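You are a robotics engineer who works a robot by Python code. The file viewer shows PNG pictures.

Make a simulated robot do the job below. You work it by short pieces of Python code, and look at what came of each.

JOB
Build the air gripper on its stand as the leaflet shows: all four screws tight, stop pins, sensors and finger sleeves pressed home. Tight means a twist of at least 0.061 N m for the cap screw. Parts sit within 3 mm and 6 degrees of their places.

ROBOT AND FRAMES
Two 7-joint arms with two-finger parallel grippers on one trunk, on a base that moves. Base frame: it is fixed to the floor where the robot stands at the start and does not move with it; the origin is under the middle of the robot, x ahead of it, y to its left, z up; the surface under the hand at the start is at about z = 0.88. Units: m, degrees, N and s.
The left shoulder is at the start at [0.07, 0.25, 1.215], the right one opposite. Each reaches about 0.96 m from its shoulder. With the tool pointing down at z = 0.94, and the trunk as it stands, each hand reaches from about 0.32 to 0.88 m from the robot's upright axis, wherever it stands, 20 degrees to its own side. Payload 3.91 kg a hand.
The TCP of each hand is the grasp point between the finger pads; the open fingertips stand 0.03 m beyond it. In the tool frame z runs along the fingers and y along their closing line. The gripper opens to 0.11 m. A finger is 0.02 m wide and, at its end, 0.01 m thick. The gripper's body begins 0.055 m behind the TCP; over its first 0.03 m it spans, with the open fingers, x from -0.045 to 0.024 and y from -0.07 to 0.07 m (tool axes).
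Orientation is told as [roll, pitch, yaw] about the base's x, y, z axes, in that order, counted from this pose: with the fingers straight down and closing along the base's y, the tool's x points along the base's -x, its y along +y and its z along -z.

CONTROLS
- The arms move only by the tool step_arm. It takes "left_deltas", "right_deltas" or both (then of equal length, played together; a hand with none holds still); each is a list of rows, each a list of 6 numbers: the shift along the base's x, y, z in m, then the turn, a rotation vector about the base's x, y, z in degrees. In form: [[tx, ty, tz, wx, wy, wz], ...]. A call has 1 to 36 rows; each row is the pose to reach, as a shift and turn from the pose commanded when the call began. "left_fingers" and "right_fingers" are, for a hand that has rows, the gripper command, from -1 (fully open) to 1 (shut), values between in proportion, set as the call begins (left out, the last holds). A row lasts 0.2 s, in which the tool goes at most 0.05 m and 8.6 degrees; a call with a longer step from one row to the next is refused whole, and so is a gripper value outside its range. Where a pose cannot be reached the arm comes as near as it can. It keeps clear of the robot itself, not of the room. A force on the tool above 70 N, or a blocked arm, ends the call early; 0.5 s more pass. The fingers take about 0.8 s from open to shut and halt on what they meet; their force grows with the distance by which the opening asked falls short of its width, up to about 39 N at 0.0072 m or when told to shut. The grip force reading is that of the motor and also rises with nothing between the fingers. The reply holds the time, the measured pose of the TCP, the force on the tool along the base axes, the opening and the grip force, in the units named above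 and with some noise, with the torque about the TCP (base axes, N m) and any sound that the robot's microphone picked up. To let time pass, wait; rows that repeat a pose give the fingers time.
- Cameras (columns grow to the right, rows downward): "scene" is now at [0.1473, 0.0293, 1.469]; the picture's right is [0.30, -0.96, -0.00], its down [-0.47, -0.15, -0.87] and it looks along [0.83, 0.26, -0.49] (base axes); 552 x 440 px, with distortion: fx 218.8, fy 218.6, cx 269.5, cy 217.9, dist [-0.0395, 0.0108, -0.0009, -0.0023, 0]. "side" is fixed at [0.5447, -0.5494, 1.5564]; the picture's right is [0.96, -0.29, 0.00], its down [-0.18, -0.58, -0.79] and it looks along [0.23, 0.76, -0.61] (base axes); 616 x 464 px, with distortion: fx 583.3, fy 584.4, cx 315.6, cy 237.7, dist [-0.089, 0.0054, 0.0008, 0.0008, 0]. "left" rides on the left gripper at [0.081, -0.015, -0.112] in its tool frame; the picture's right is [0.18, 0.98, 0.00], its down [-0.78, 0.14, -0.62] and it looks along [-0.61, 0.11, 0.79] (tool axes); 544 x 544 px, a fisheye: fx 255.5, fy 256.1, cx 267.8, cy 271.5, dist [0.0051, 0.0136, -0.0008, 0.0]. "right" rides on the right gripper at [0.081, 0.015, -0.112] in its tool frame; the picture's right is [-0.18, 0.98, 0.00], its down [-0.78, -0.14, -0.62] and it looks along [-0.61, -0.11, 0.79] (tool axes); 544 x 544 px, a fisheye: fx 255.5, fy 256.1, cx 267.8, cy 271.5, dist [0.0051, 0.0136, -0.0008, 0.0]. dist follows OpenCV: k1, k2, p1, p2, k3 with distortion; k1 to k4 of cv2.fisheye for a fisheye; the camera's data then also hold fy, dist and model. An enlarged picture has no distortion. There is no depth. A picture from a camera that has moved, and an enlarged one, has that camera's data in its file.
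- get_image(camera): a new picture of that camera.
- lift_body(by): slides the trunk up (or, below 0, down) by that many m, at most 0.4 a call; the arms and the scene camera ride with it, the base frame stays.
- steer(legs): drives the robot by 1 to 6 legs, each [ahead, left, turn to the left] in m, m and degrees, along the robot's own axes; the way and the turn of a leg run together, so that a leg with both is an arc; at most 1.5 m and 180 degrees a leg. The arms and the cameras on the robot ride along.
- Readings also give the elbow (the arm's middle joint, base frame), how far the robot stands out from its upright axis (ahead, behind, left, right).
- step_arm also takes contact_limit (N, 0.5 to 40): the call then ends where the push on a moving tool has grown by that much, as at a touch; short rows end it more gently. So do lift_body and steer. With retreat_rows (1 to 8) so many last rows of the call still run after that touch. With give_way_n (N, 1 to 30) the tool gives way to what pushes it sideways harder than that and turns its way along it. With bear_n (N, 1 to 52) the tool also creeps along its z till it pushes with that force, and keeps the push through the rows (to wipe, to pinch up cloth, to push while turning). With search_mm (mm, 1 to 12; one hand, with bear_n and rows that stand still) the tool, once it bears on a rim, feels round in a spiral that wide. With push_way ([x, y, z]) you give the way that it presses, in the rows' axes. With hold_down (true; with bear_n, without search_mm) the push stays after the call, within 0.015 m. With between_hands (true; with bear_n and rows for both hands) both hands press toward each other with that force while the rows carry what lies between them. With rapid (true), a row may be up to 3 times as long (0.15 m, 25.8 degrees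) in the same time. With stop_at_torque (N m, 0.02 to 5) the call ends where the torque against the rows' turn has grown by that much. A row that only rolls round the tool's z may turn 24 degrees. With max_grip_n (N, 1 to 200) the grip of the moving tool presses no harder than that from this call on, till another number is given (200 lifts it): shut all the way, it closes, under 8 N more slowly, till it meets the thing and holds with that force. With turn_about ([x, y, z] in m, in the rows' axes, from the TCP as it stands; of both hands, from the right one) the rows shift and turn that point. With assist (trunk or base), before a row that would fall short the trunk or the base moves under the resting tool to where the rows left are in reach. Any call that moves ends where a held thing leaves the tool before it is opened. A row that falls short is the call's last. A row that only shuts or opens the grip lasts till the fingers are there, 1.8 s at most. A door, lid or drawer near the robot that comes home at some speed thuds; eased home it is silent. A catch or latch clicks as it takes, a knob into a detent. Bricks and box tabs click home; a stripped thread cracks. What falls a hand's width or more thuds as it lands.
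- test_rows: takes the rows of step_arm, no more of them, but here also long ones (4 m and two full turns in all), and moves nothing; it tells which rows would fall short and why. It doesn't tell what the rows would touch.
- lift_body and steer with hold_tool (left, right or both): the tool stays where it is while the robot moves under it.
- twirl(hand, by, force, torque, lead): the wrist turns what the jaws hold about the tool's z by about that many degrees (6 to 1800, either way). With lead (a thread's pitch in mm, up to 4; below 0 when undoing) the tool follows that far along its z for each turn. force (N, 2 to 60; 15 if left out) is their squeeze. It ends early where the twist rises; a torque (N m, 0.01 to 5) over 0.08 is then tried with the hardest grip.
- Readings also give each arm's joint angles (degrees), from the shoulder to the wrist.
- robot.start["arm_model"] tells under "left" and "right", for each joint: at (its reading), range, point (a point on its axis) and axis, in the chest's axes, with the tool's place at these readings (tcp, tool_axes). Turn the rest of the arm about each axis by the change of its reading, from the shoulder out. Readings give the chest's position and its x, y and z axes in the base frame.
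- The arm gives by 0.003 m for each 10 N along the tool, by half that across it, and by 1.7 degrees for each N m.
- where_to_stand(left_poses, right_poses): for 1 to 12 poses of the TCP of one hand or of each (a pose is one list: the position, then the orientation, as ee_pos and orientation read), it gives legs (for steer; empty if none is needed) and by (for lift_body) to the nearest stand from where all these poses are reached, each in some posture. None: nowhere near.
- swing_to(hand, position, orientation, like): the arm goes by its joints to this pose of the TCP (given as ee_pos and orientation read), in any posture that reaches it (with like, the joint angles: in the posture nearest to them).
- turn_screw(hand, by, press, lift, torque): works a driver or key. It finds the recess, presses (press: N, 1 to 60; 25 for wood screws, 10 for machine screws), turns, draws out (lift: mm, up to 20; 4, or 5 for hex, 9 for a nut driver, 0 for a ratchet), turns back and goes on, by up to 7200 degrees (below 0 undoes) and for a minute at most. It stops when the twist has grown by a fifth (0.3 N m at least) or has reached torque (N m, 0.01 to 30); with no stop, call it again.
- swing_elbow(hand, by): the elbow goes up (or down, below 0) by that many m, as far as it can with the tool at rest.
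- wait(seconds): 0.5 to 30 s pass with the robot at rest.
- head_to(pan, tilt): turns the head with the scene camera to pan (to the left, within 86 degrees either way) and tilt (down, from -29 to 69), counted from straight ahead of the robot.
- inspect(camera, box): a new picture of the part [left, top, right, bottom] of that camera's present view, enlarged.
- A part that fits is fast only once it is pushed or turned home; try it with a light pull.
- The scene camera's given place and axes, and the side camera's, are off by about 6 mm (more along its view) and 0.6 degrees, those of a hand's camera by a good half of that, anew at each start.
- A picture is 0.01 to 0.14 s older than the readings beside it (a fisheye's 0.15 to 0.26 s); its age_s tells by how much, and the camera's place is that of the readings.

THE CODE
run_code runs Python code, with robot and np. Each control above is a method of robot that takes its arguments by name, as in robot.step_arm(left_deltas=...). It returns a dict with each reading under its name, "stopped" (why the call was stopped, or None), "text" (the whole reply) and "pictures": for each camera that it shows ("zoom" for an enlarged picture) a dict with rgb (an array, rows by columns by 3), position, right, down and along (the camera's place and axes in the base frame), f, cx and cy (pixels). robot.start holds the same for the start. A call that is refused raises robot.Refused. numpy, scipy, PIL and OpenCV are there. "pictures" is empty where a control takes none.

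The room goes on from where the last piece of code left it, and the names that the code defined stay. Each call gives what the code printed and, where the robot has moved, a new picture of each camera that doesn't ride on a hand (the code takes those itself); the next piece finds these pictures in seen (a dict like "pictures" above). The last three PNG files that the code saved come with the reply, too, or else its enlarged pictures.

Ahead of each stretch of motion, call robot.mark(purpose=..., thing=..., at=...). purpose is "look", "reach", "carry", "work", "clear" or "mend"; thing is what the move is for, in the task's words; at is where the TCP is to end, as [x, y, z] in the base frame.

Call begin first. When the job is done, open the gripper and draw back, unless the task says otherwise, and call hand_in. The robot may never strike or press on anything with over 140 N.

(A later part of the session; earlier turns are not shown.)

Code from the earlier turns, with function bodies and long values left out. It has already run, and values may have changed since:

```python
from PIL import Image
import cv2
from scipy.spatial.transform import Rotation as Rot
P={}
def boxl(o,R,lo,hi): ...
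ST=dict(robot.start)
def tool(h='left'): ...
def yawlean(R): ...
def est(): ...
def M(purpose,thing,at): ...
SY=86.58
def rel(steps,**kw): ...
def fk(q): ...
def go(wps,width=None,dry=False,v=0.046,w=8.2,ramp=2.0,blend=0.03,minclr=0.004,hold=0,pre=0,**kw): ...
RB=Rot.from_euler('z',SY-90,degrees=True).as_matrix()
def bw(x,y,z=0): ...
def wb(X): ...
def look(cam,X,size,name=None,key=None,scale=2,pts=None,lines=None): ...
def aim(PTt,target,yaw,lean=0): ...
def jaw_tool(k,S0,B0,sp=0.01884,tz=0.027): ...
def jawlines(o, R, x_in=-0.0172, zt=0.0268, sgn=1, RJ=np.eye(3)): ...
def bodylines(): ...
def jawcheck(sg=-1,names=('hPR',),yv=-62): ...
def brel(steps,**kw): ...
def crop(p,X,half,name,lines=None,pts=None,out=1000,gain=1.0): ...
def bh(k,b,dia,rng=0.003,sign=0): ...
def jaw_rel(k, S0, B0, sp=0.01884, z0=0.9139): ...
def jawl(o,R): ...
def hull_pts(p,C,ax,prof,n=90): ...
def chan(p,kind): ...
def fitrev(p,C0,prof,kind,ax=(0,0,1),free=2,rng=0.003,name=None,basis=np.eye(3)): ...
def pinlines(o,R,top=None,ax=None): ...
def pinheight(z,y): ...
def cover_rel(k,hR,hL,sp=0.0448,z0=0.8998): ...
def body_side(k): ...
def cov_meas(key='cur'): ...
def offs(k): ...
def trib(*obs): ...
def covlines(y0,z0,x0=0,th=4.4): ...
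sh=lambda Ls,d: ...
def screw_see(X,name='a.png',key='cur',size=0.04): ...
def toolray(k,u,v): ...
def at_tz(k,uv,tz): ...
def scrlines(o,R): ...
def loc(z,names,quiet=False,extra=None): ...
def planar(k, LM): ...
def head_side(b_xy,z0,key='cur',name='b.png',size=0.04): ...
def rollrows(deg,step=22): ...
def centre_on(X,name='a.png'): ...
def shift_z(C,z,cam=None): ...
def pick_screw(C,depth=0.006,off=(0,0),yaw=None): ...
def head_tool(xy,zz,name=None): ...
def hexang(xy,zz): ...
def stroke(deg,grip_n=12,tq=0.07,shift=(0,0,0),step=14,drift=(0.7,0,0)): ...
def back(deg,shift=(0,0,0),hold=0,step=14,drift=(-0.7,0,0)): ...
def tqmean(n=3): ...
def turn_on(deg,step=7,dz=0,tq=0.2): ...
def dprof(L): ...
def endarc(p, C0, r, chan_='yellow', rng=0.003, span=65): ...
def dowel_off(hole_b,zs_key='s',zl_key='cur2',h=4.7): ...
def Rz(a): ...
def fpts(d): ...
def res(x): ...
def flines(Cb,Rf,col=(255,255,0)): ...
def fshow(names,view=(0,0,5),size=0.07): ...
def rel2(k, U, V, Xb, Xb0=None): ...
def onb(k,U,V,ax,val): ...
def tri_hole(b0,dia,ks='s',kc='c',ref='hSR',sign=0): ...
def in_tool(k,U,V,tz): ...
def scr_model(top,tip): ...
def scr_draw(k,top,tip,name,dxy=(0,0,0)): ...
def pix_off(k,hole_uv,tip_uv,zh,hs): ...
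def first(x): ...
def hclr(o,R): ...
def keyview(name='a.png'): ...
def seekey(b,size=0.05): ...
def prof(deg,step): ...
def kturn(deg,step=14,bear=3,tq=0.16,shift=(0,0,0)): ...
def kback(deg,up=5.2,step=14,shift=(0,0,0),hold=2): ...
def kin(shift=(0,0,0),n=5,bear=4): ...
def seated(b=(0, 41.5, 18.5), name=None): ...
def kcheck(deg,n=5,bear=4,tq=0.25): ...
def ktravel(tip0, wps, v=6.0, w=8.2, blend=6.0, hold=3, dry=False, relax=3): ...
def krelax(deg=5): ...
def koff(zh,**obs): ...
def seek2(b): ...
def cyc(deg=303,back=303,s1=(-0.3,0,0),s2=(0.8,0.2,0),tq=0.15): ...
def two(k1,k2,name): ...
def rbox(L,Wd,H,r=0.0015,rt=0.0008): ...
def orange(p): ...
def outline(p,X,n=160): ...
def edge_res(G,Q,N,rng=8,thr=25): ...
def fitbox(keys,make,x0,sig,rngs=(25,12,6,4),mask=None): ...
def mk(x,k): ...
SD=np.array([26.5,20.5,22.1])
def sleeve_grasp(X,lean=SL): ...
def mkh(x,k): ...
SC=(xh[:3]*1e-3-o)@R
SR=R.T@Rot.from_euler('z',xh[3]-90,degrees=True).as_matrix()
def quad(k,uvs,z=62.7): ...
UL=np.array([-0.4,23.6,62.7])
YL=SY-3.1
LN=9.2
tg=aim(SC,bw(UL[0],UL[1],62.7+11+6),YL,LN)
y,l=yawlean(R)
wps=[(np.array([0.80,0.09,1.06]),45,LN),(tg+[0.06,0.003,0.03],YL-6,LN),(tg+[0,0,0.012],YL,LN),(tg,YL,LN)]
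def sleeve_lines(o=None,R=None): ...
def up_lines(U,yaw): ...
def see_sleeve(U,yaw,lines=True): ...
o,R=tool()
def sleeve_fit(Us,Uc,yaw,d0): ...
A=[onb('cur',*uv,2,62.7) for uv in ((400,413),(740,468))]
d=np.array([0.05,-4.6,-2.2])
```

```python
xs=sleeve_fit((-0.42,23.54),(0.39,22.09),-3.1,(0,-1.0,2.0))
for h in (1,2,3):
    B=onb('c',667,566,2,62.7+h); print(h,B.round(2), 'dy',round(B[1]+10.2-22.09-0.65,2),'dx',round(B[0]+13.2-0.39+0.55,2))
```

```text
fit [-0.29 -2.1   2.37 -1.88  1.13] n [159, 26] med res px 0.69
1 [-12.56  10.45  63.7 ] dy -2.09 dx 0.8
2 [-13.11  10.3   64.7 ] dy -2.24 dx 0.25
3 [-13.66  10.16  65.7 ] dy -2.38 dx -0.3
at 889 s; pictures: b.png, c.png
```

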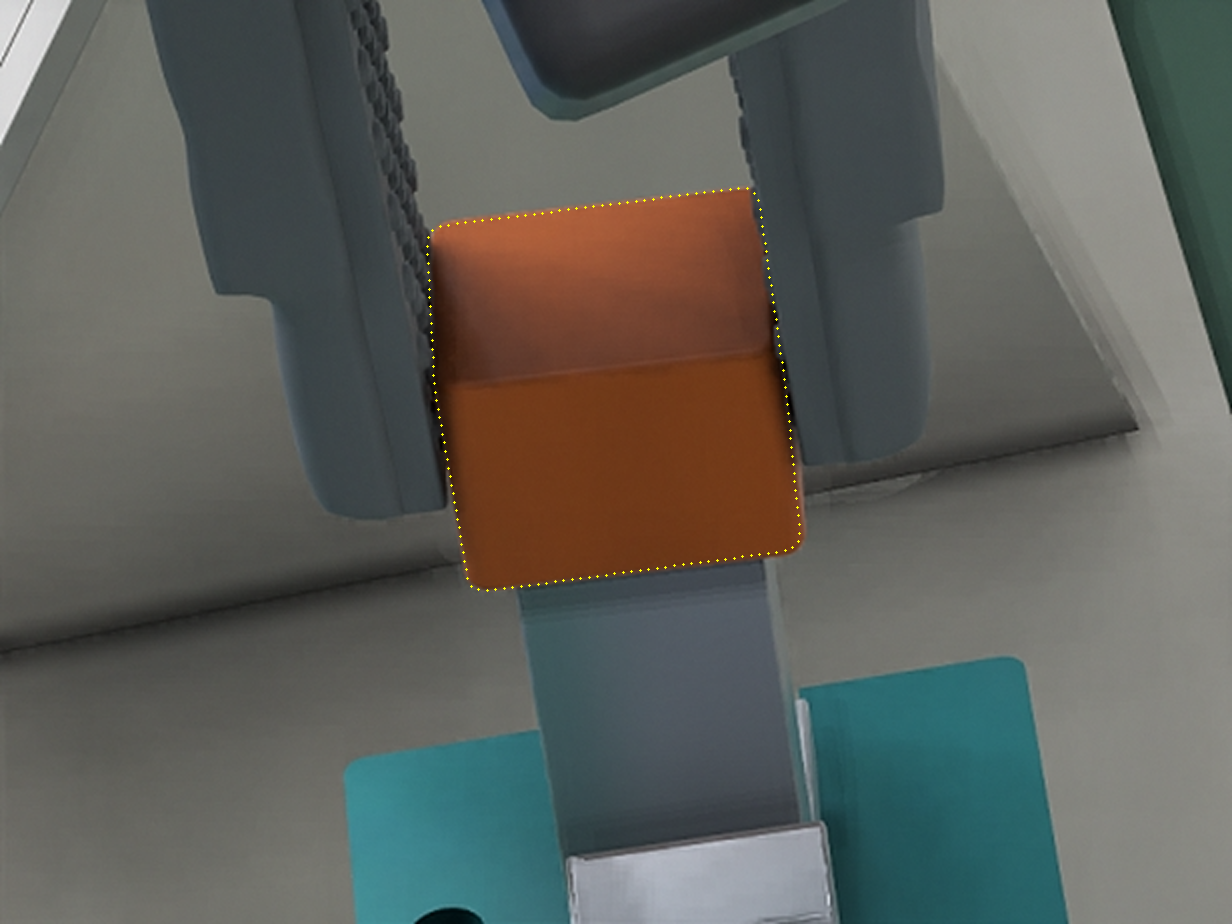

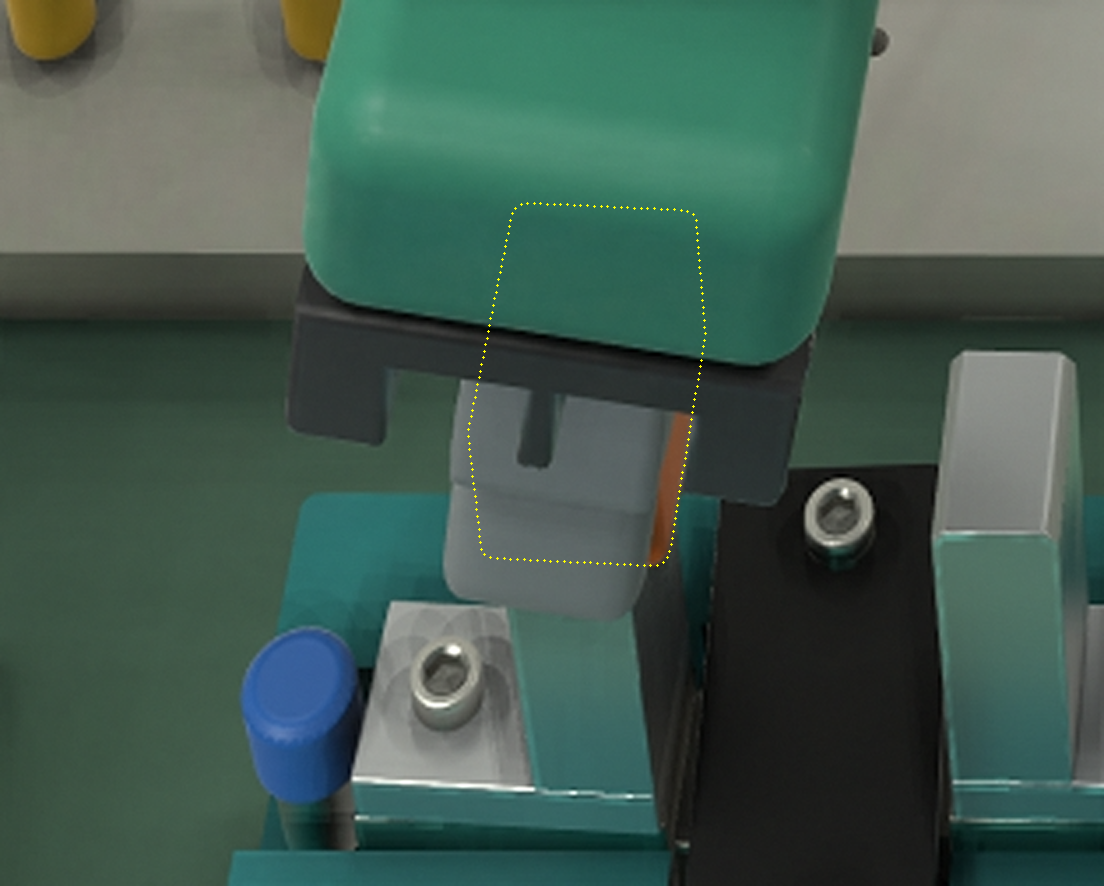

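```python
d=np.array([0.15,1.8,-0.8])
brel([d,d,d,d])
see_sleeve(UL,-3.1,False)
xs=sleeve_fit((-0.42,23.54),(0.39,22.09),-3.1,(0,-0.2,1.6))
```

```text
t 890.3  | pos [0.5692 0.0326 1.0853] F [0.2, 0.5, 0.5] mean [0.21, 0.24, 0.17] T [-0.04, 0.01, -0.03] w 0.0263 g 27.0
  tool [0.5694 0.0306 1.0846] tipz 1.0550 yaw 83.19 lean 9.18 side -0.30 clr [0.121 0.072 0.322] J [  98   45 -117  125  -98   78    4]
fit [-0.17  1.78 -1.06 -2.01  1.39] n [160, 7] med res px 1.04
at 890 s; pictures: scene, side, a.png, b.png, c.png
```

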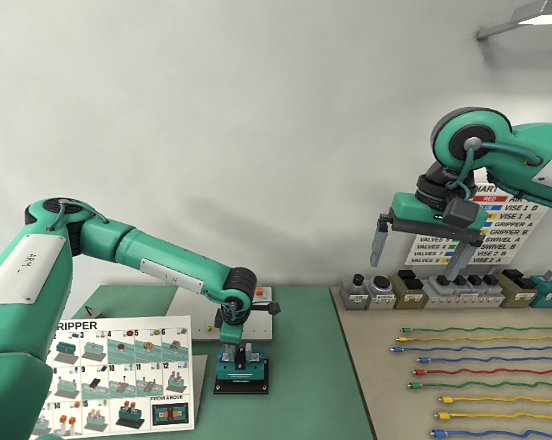

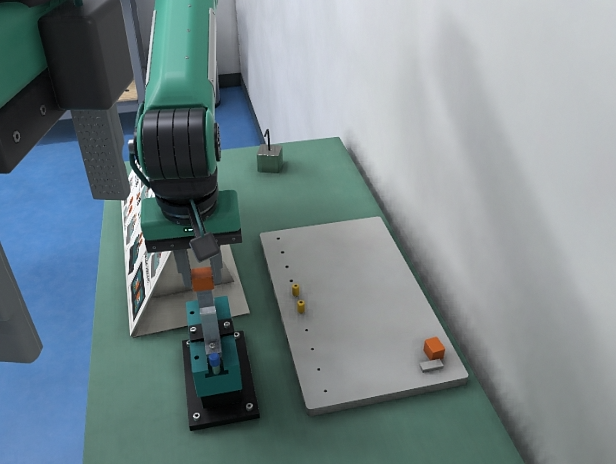

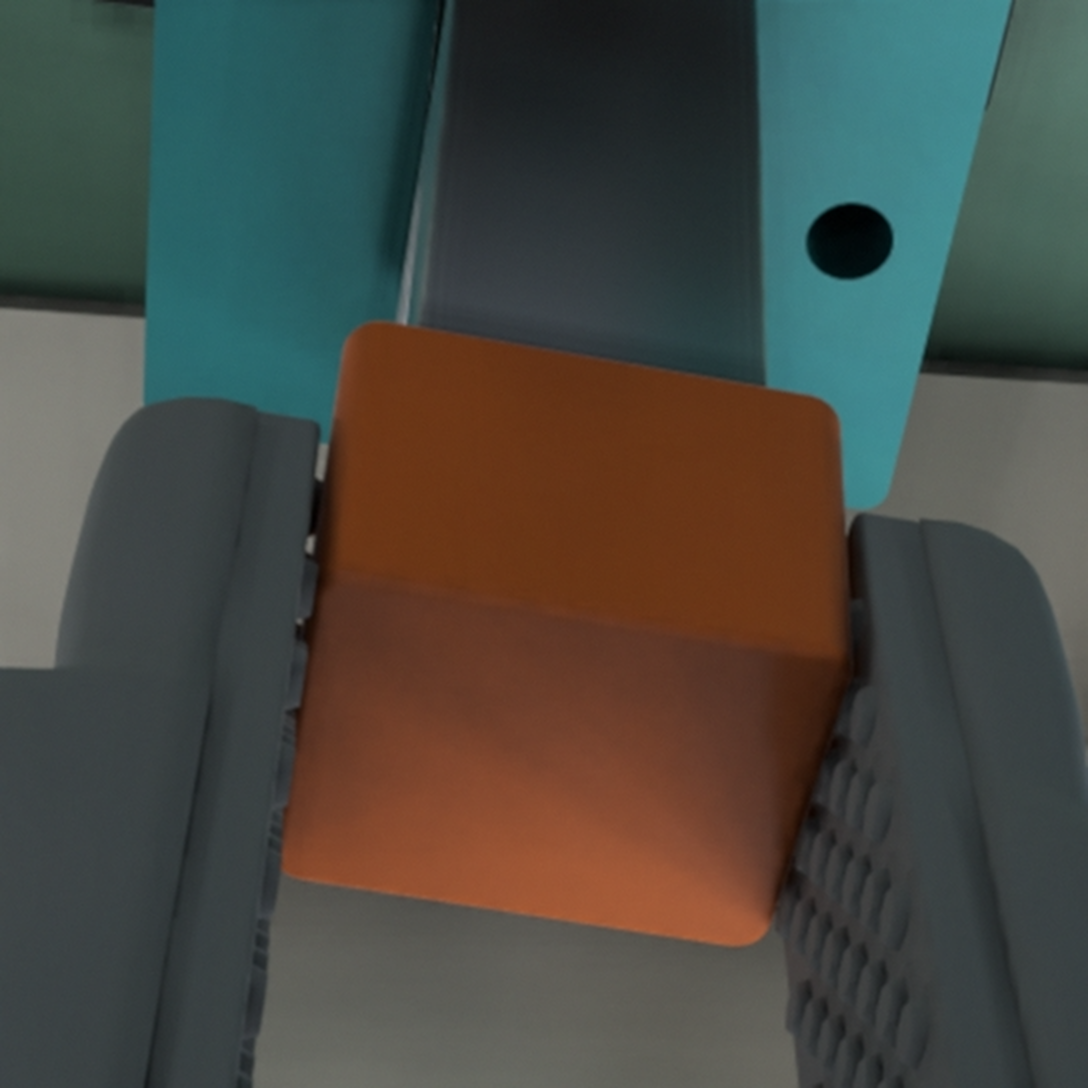

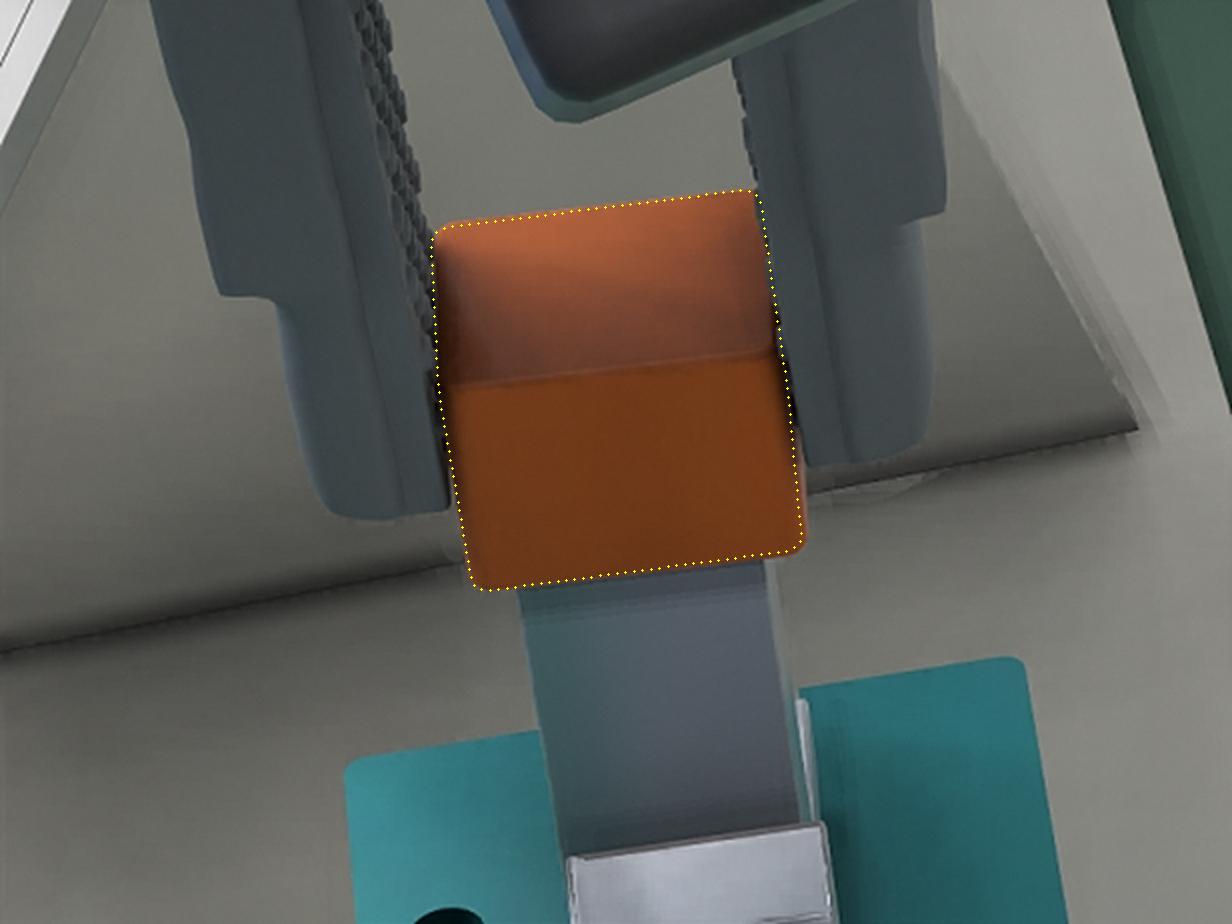

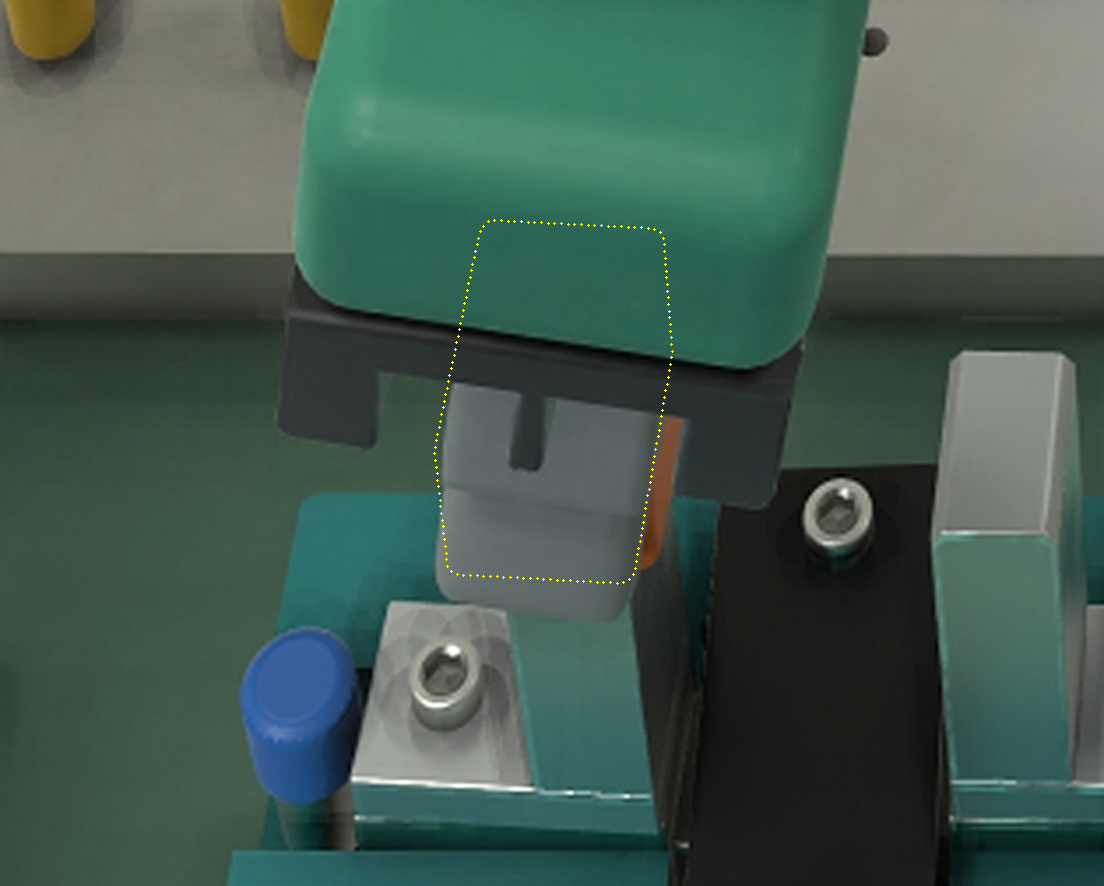

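```python
o,R=tool(); M('work','finger sleeve',o+[0,0.001,-0.021])
z0=np.array(ST['left_ee_pos'])
brel([[0.1,1.0,0]])
r=brel([[0,0,0]]*7,bear_n=5,push_way=[0,0,-1])
print('sank',((np.array(ST['left_ee_pos'])-z0)*1e3).round(1))
see_sleeve(UL,-3.1,False)
```

```text
t 890.8  | pos [0.5691 0.0335 1.0836] F [0.7, -0.3, -0.5] mean None T [0.04, 0.01, 0.01] w 0.0263 g 27.1
  tool [0.5699 0.0337 1.0843] tipz 1.0546 yaw 83.34 lean 9.24 side -0.27 clr [0.119 0.069 0.322] J [  98   45 -118  126  -98   78    4]
t 892.5  | pos [0.5698 0.0335 1.0771] F [-1.0, 0.1, -0.1] mean [-0.23, -0.08, 0.61] T [0.0, 0.01, -0.02] w 0.0263 g 27.0
  tool [0.5712 0.031  1.0771] tipz 1.0475 yaw 83.27 lean 9.10 side -0.18 clr [0.114 0.071 0.321] J [  97   45 -118  125  -99   78    4]
sank [ 0.6  0.9 -8.2]
at 893 s; pictures: scene, side, a.png, b.png, c.png
```

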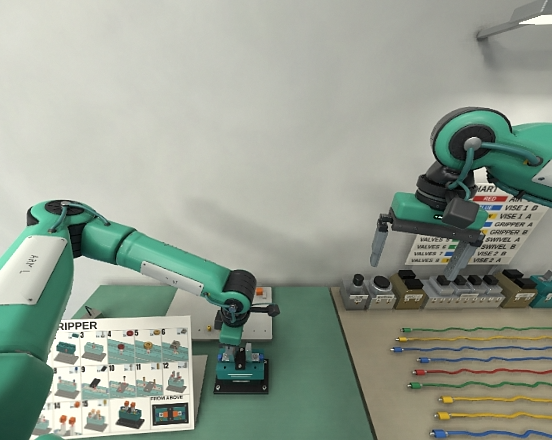

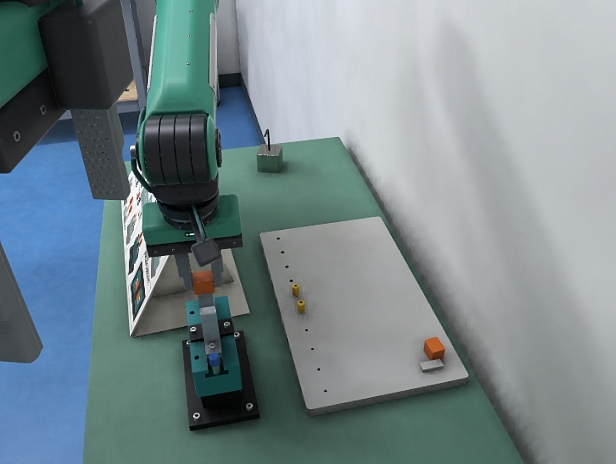

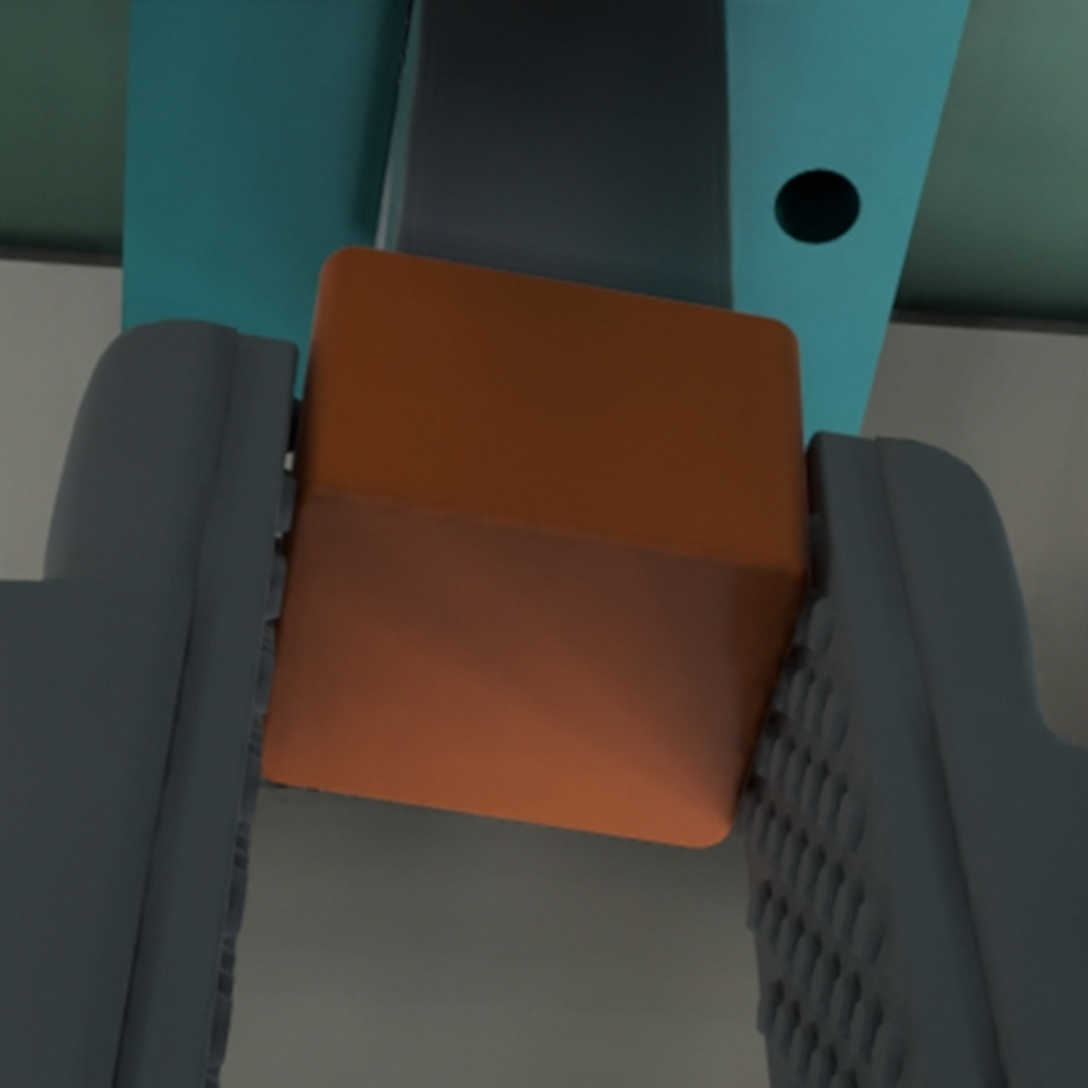

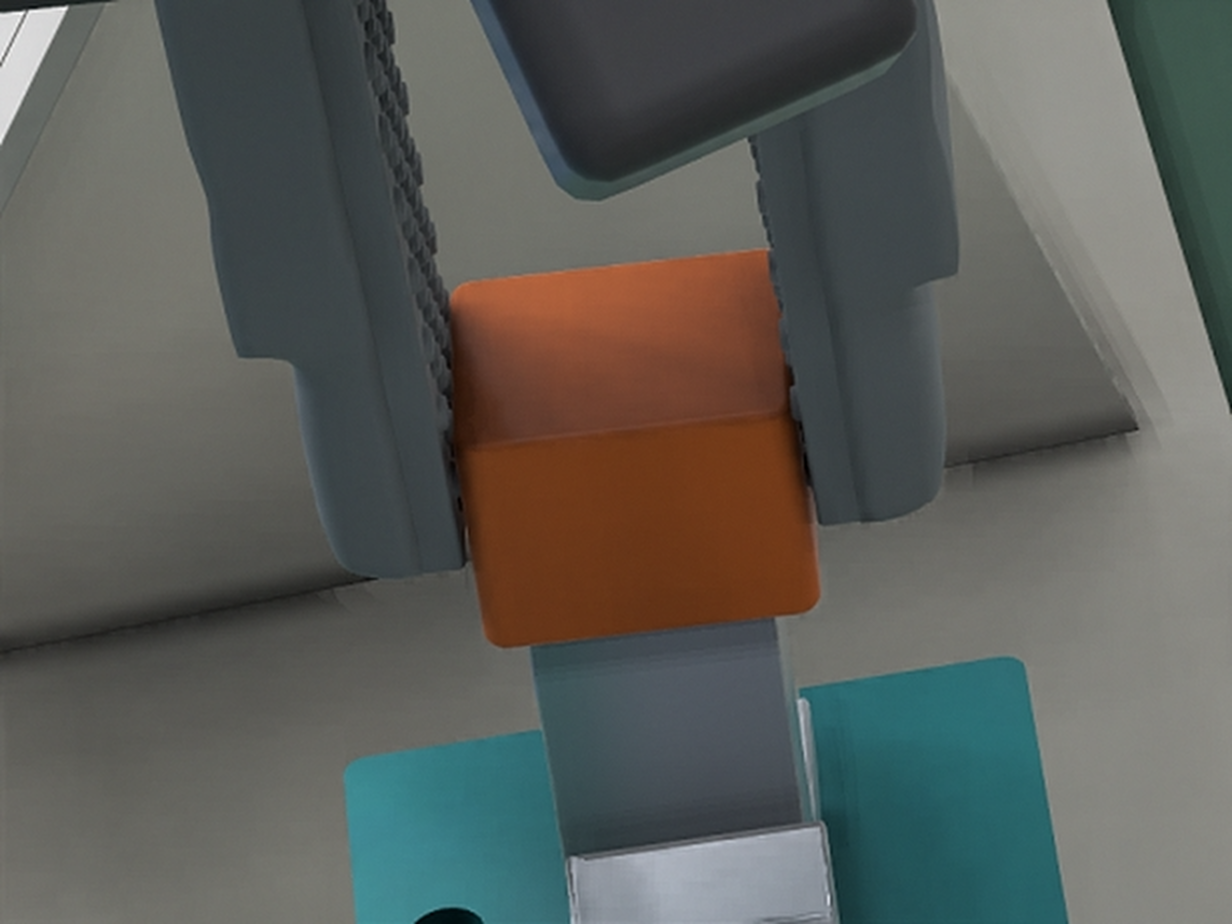

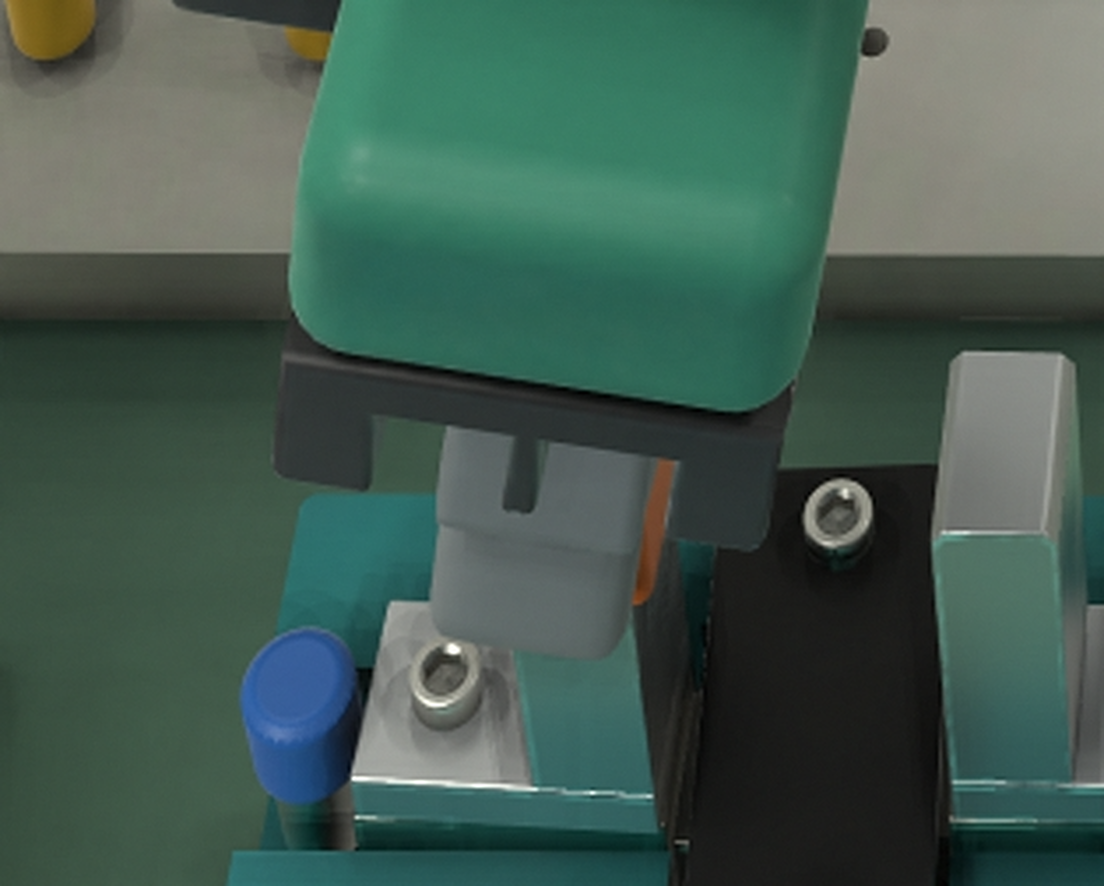

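```python
z0=np.array(ST['left_ee_pos'])
r=brel([[0,0,-z] for z in (2,5,8,10,12,13.5,15)],contact_limit=6)
print('sank',((np.array(ST['left_ee_pos'])-z0)*1e3).round(1))
```

```text
t 894.5 STOP stopped in row 7 (left hand): the force on the tool changed by as much as was asked; the commanded pose now li | pos [0.5685 0.0343 1.0667] F [-1.2, -0.5, -1.1] mean None T [-0.04, 0.02, 0.02] w 0.0263 g 27.0
   > heard: snap
  tool [0.5698 0.0329 1.0658] tipz 1.0362 yaw 83.29 lean 9.21 side -0.11 clr [0.104 0.068 0.322] J [  96   44 -118  124 -100   77    5]
sank [ -1.3   0.8 -10.4]
at 895 s; pictures: scene, side
```

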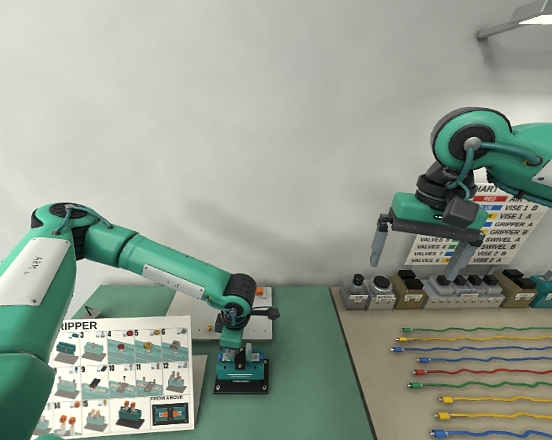

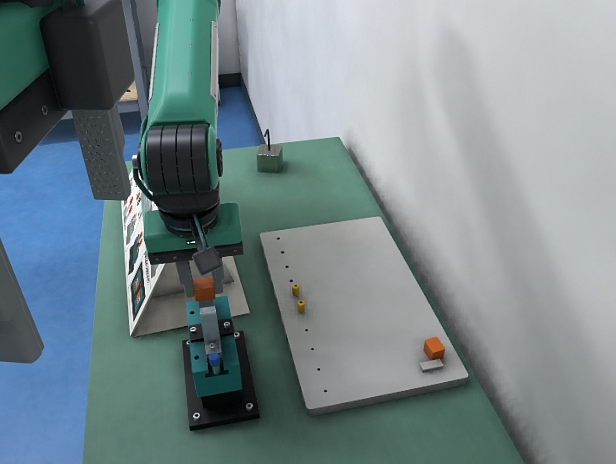

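```python
z0=np.array(ST['left_ee_pos'])
r=rel([[0,0,0]]*5,bear_n=16,push_way=[0,0,-1])
print('sank',((np.array(ST['left_ee_pos'])-z0)*1e3).round(1))
look('side',bw(0,23,55),0.075,'a.png','s0')
z0=np.array(ST['left_ee_pos'])
r=rel([[0,0,0]]*6,bear_n=2,push_way=[0,0,1])
print('rose',((np.array(ST['left_ee_pos'])-z0)*1e3).round(1))
look('side',bw(0,23,55),0.075,'b.png','s1')
```

```text
t 895.7  | pos [0.5683 0.0341 1.0666] F [-1.0, 0.8, 15.5] mean [-0.93, 1.05, 15.25] T [0.11, 0.03, 0.01] w 0.0263 g 27.5
  tool [0.5694 0.0316 1.0651] tipz 1.0354 yaw 83.39 lean 9.20 side -0.38 clr [0.104 0.07  0.323] J [  96   44 -118  124 -100   77    4]
sank [-0.2 -0.2 -0.1]
t 897.2  | pos [0.5694 0.0348 1.0717] F [-1.1, -0.4, -0.4] mean [-0.18, -0.32, 1.54] T [0.01, 0.02, 0.02] w 0.0263 g 27.1
   > heard: pop
  tool [0.5709 0.0341 1.0724] tipz 1.0428 yaw 83.32 lean 9.17 side -0.24 clr [0.109 0.067 0.321] J [  96   45 -118  125 -100   78    4]
rose [1.1 0.7 5.1]
at 897 s; pictures: scene, side, a.png, b.png
```

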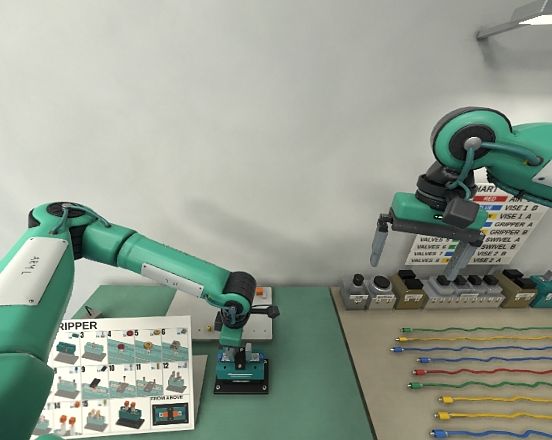

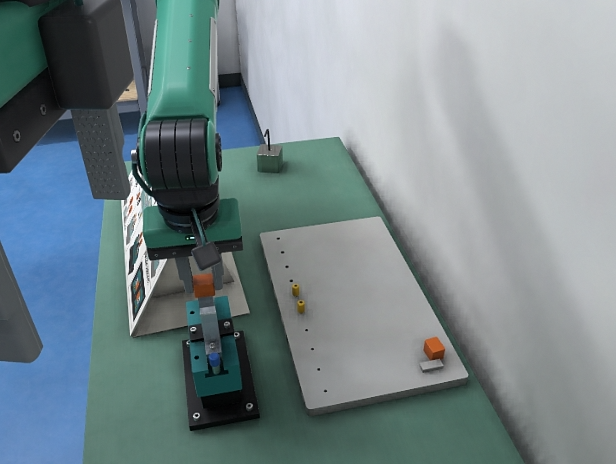

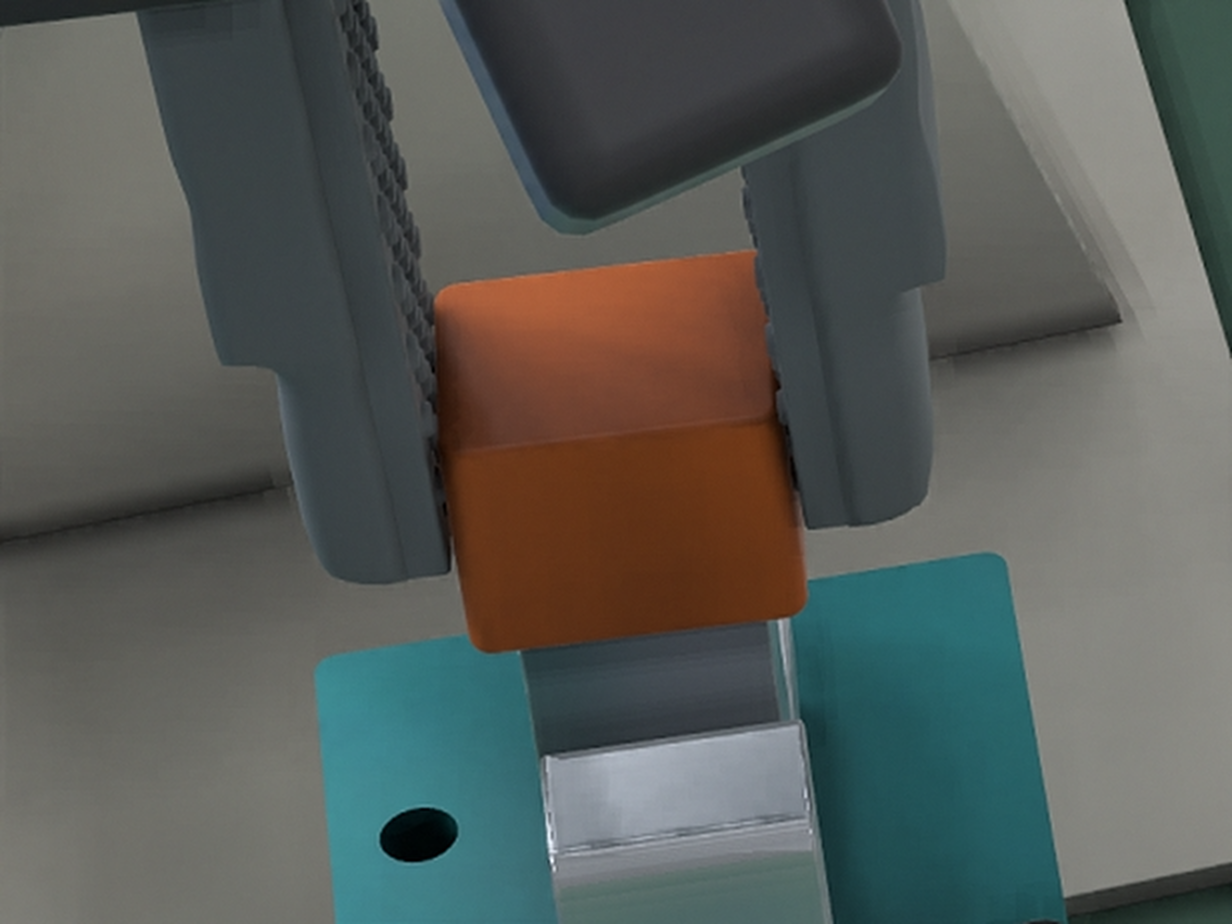

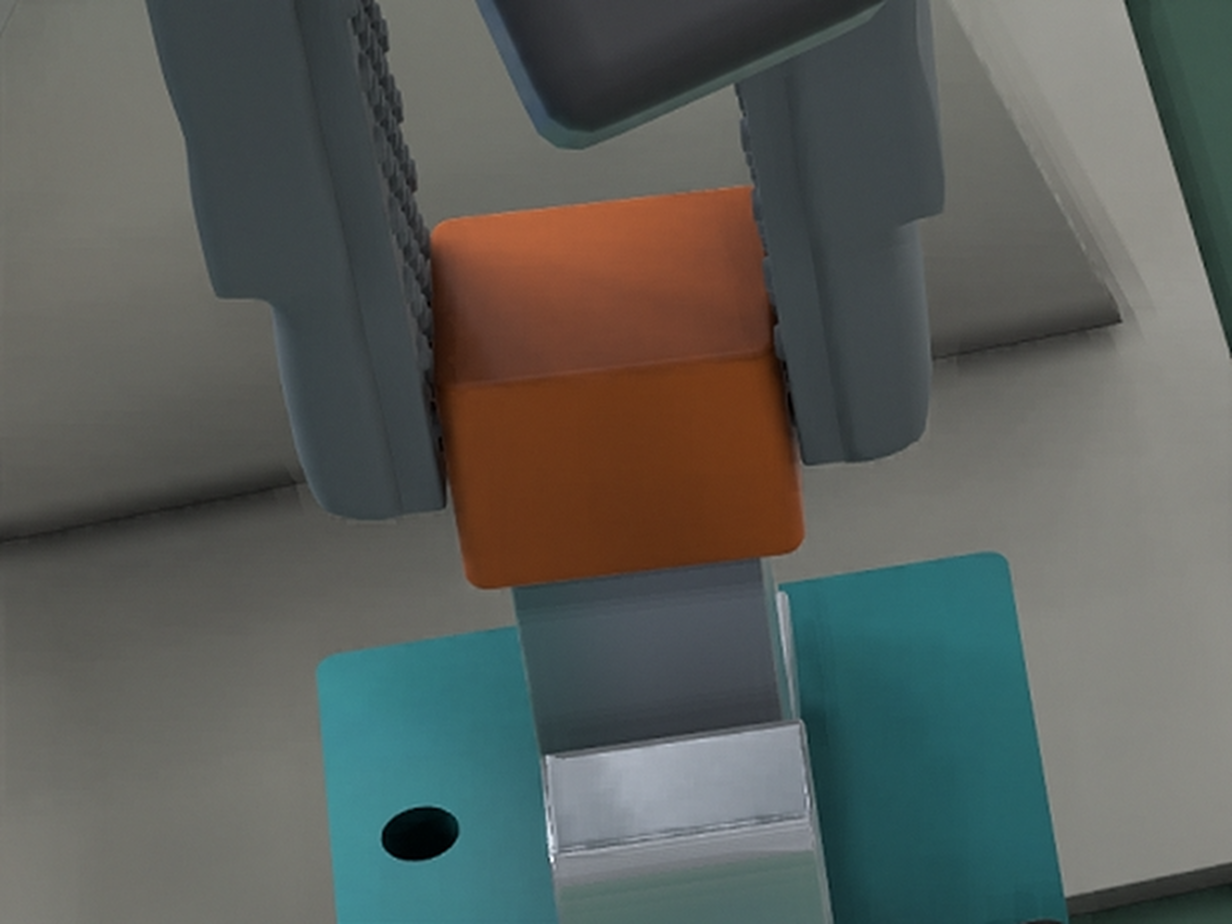

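```python
o,R=tool(); M('mend','finger sleeve',o+[0,0,-0.006])
brel([[0,0,3],[0,0,6.5],[0,0,8]])
z0=np.array(ST['left_ee_pos'])
r=brel([[0,0,-z] for z in (2,6,10,12.5,14,15.5,17,18.5)],contact_limit=9)
print('sank',((np.array(ST['left_ee_pos'])-z0)*1e3).round(1))
look('side',bw(0,23,55),0.075,'a.png','s0')
```

```text
t 898.2  | pos [0.5703 0.034  1.0805] F [-0.3, 0.6, -0.5] mean None T [0.02, -0.05, 0.03] w 0.0263 g 27.1
  tool [0.5694 0.0327 1.0793] tipz 1.0496 yaw 83.30 lean 9.17 side -0.19 clr [0.115 0.07  0.322] J [  97   45 -117  125  -99   78    4]
t 900.5 STOP stopped in row 8 (left hand): the force on the tool changed by as much as was asked; the commanded pose now li | pos [0.5689 0.0329 1.0656] F [-0.7, 0.1, -0.4] mean None T [-0.01, -0.02, -0.02] w 0.0263 g 26.7
   > heard: snap
  tool [0.571  0.0328 1.0662] tipz 1.0366 yaw 83.31 lean 9.22 side -0.29 clr [0.104 0.068 0.321] J [  95   45 -118  124 -101   78    4]
sank [ -1.4  -1.1 -14.9]
at 901 s; pictures: scene, side, a.png
```

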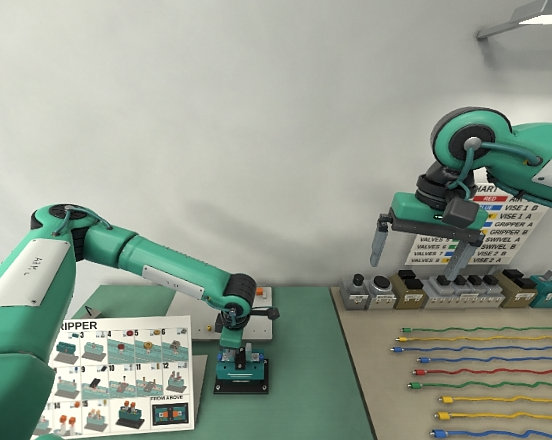

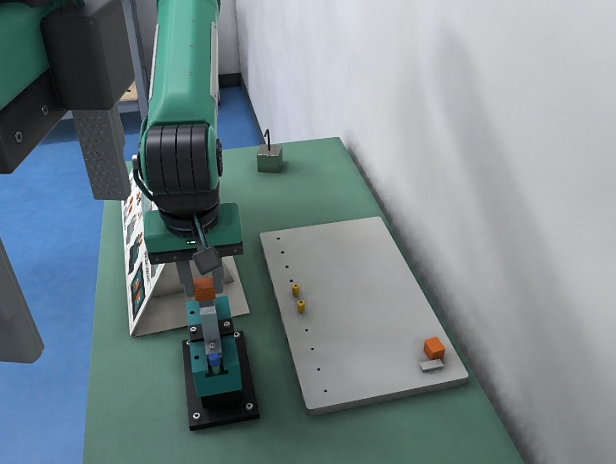

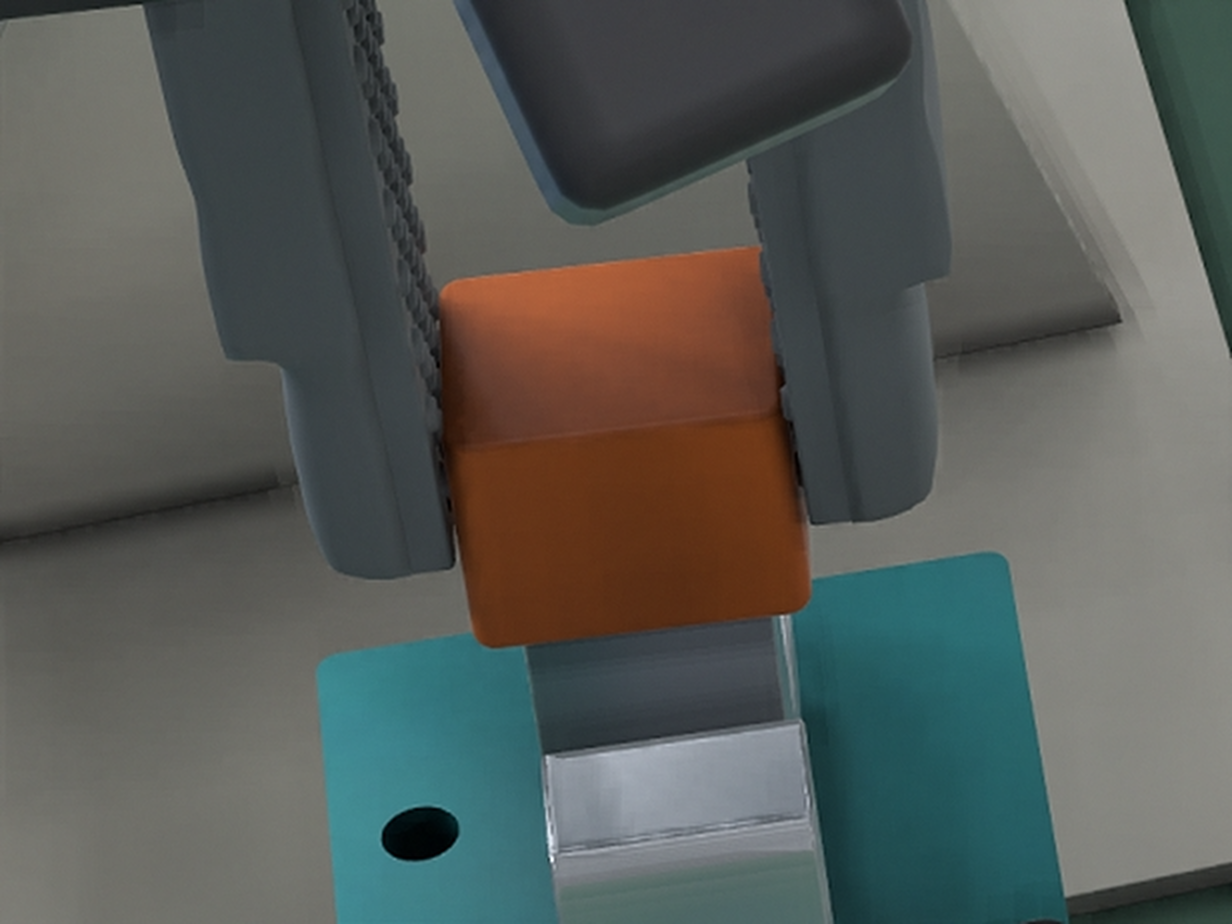

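```python
o,R=tool(); M('work','finger sleeve',o+[0,0,0.001])
z0=np.array(ST['left_ee_pos'])
r=rel([[0,0,0]]*6,bear_n=1.5,push_way=[0,0,1])
print('rose',((np.array(ST['left_ee_pos'])-z0)*1e3).round(1))
look('side',bw(0,23,55),0.075,'b.png','s1')
```

```text
t 901.9  | pos [0.5691 0.033  1.0661] F [-0.7, -0.6, -2.3] mean [-0.08, 0.04, -1.6] T [-0.05, 0.0, -0.02] w 0.0263 g 26.9
  tool [0.5712 0.0328 1.0667] tipz 1.0371 yaw 83.34 lean 9.19 side -0.28 clr [0.104 0.068 0.321] J [  95   45 -118  124 -101   78    4]
rose [0.2 0.1 0.5]
at 902 s; pictures: scene, side, b.png
```

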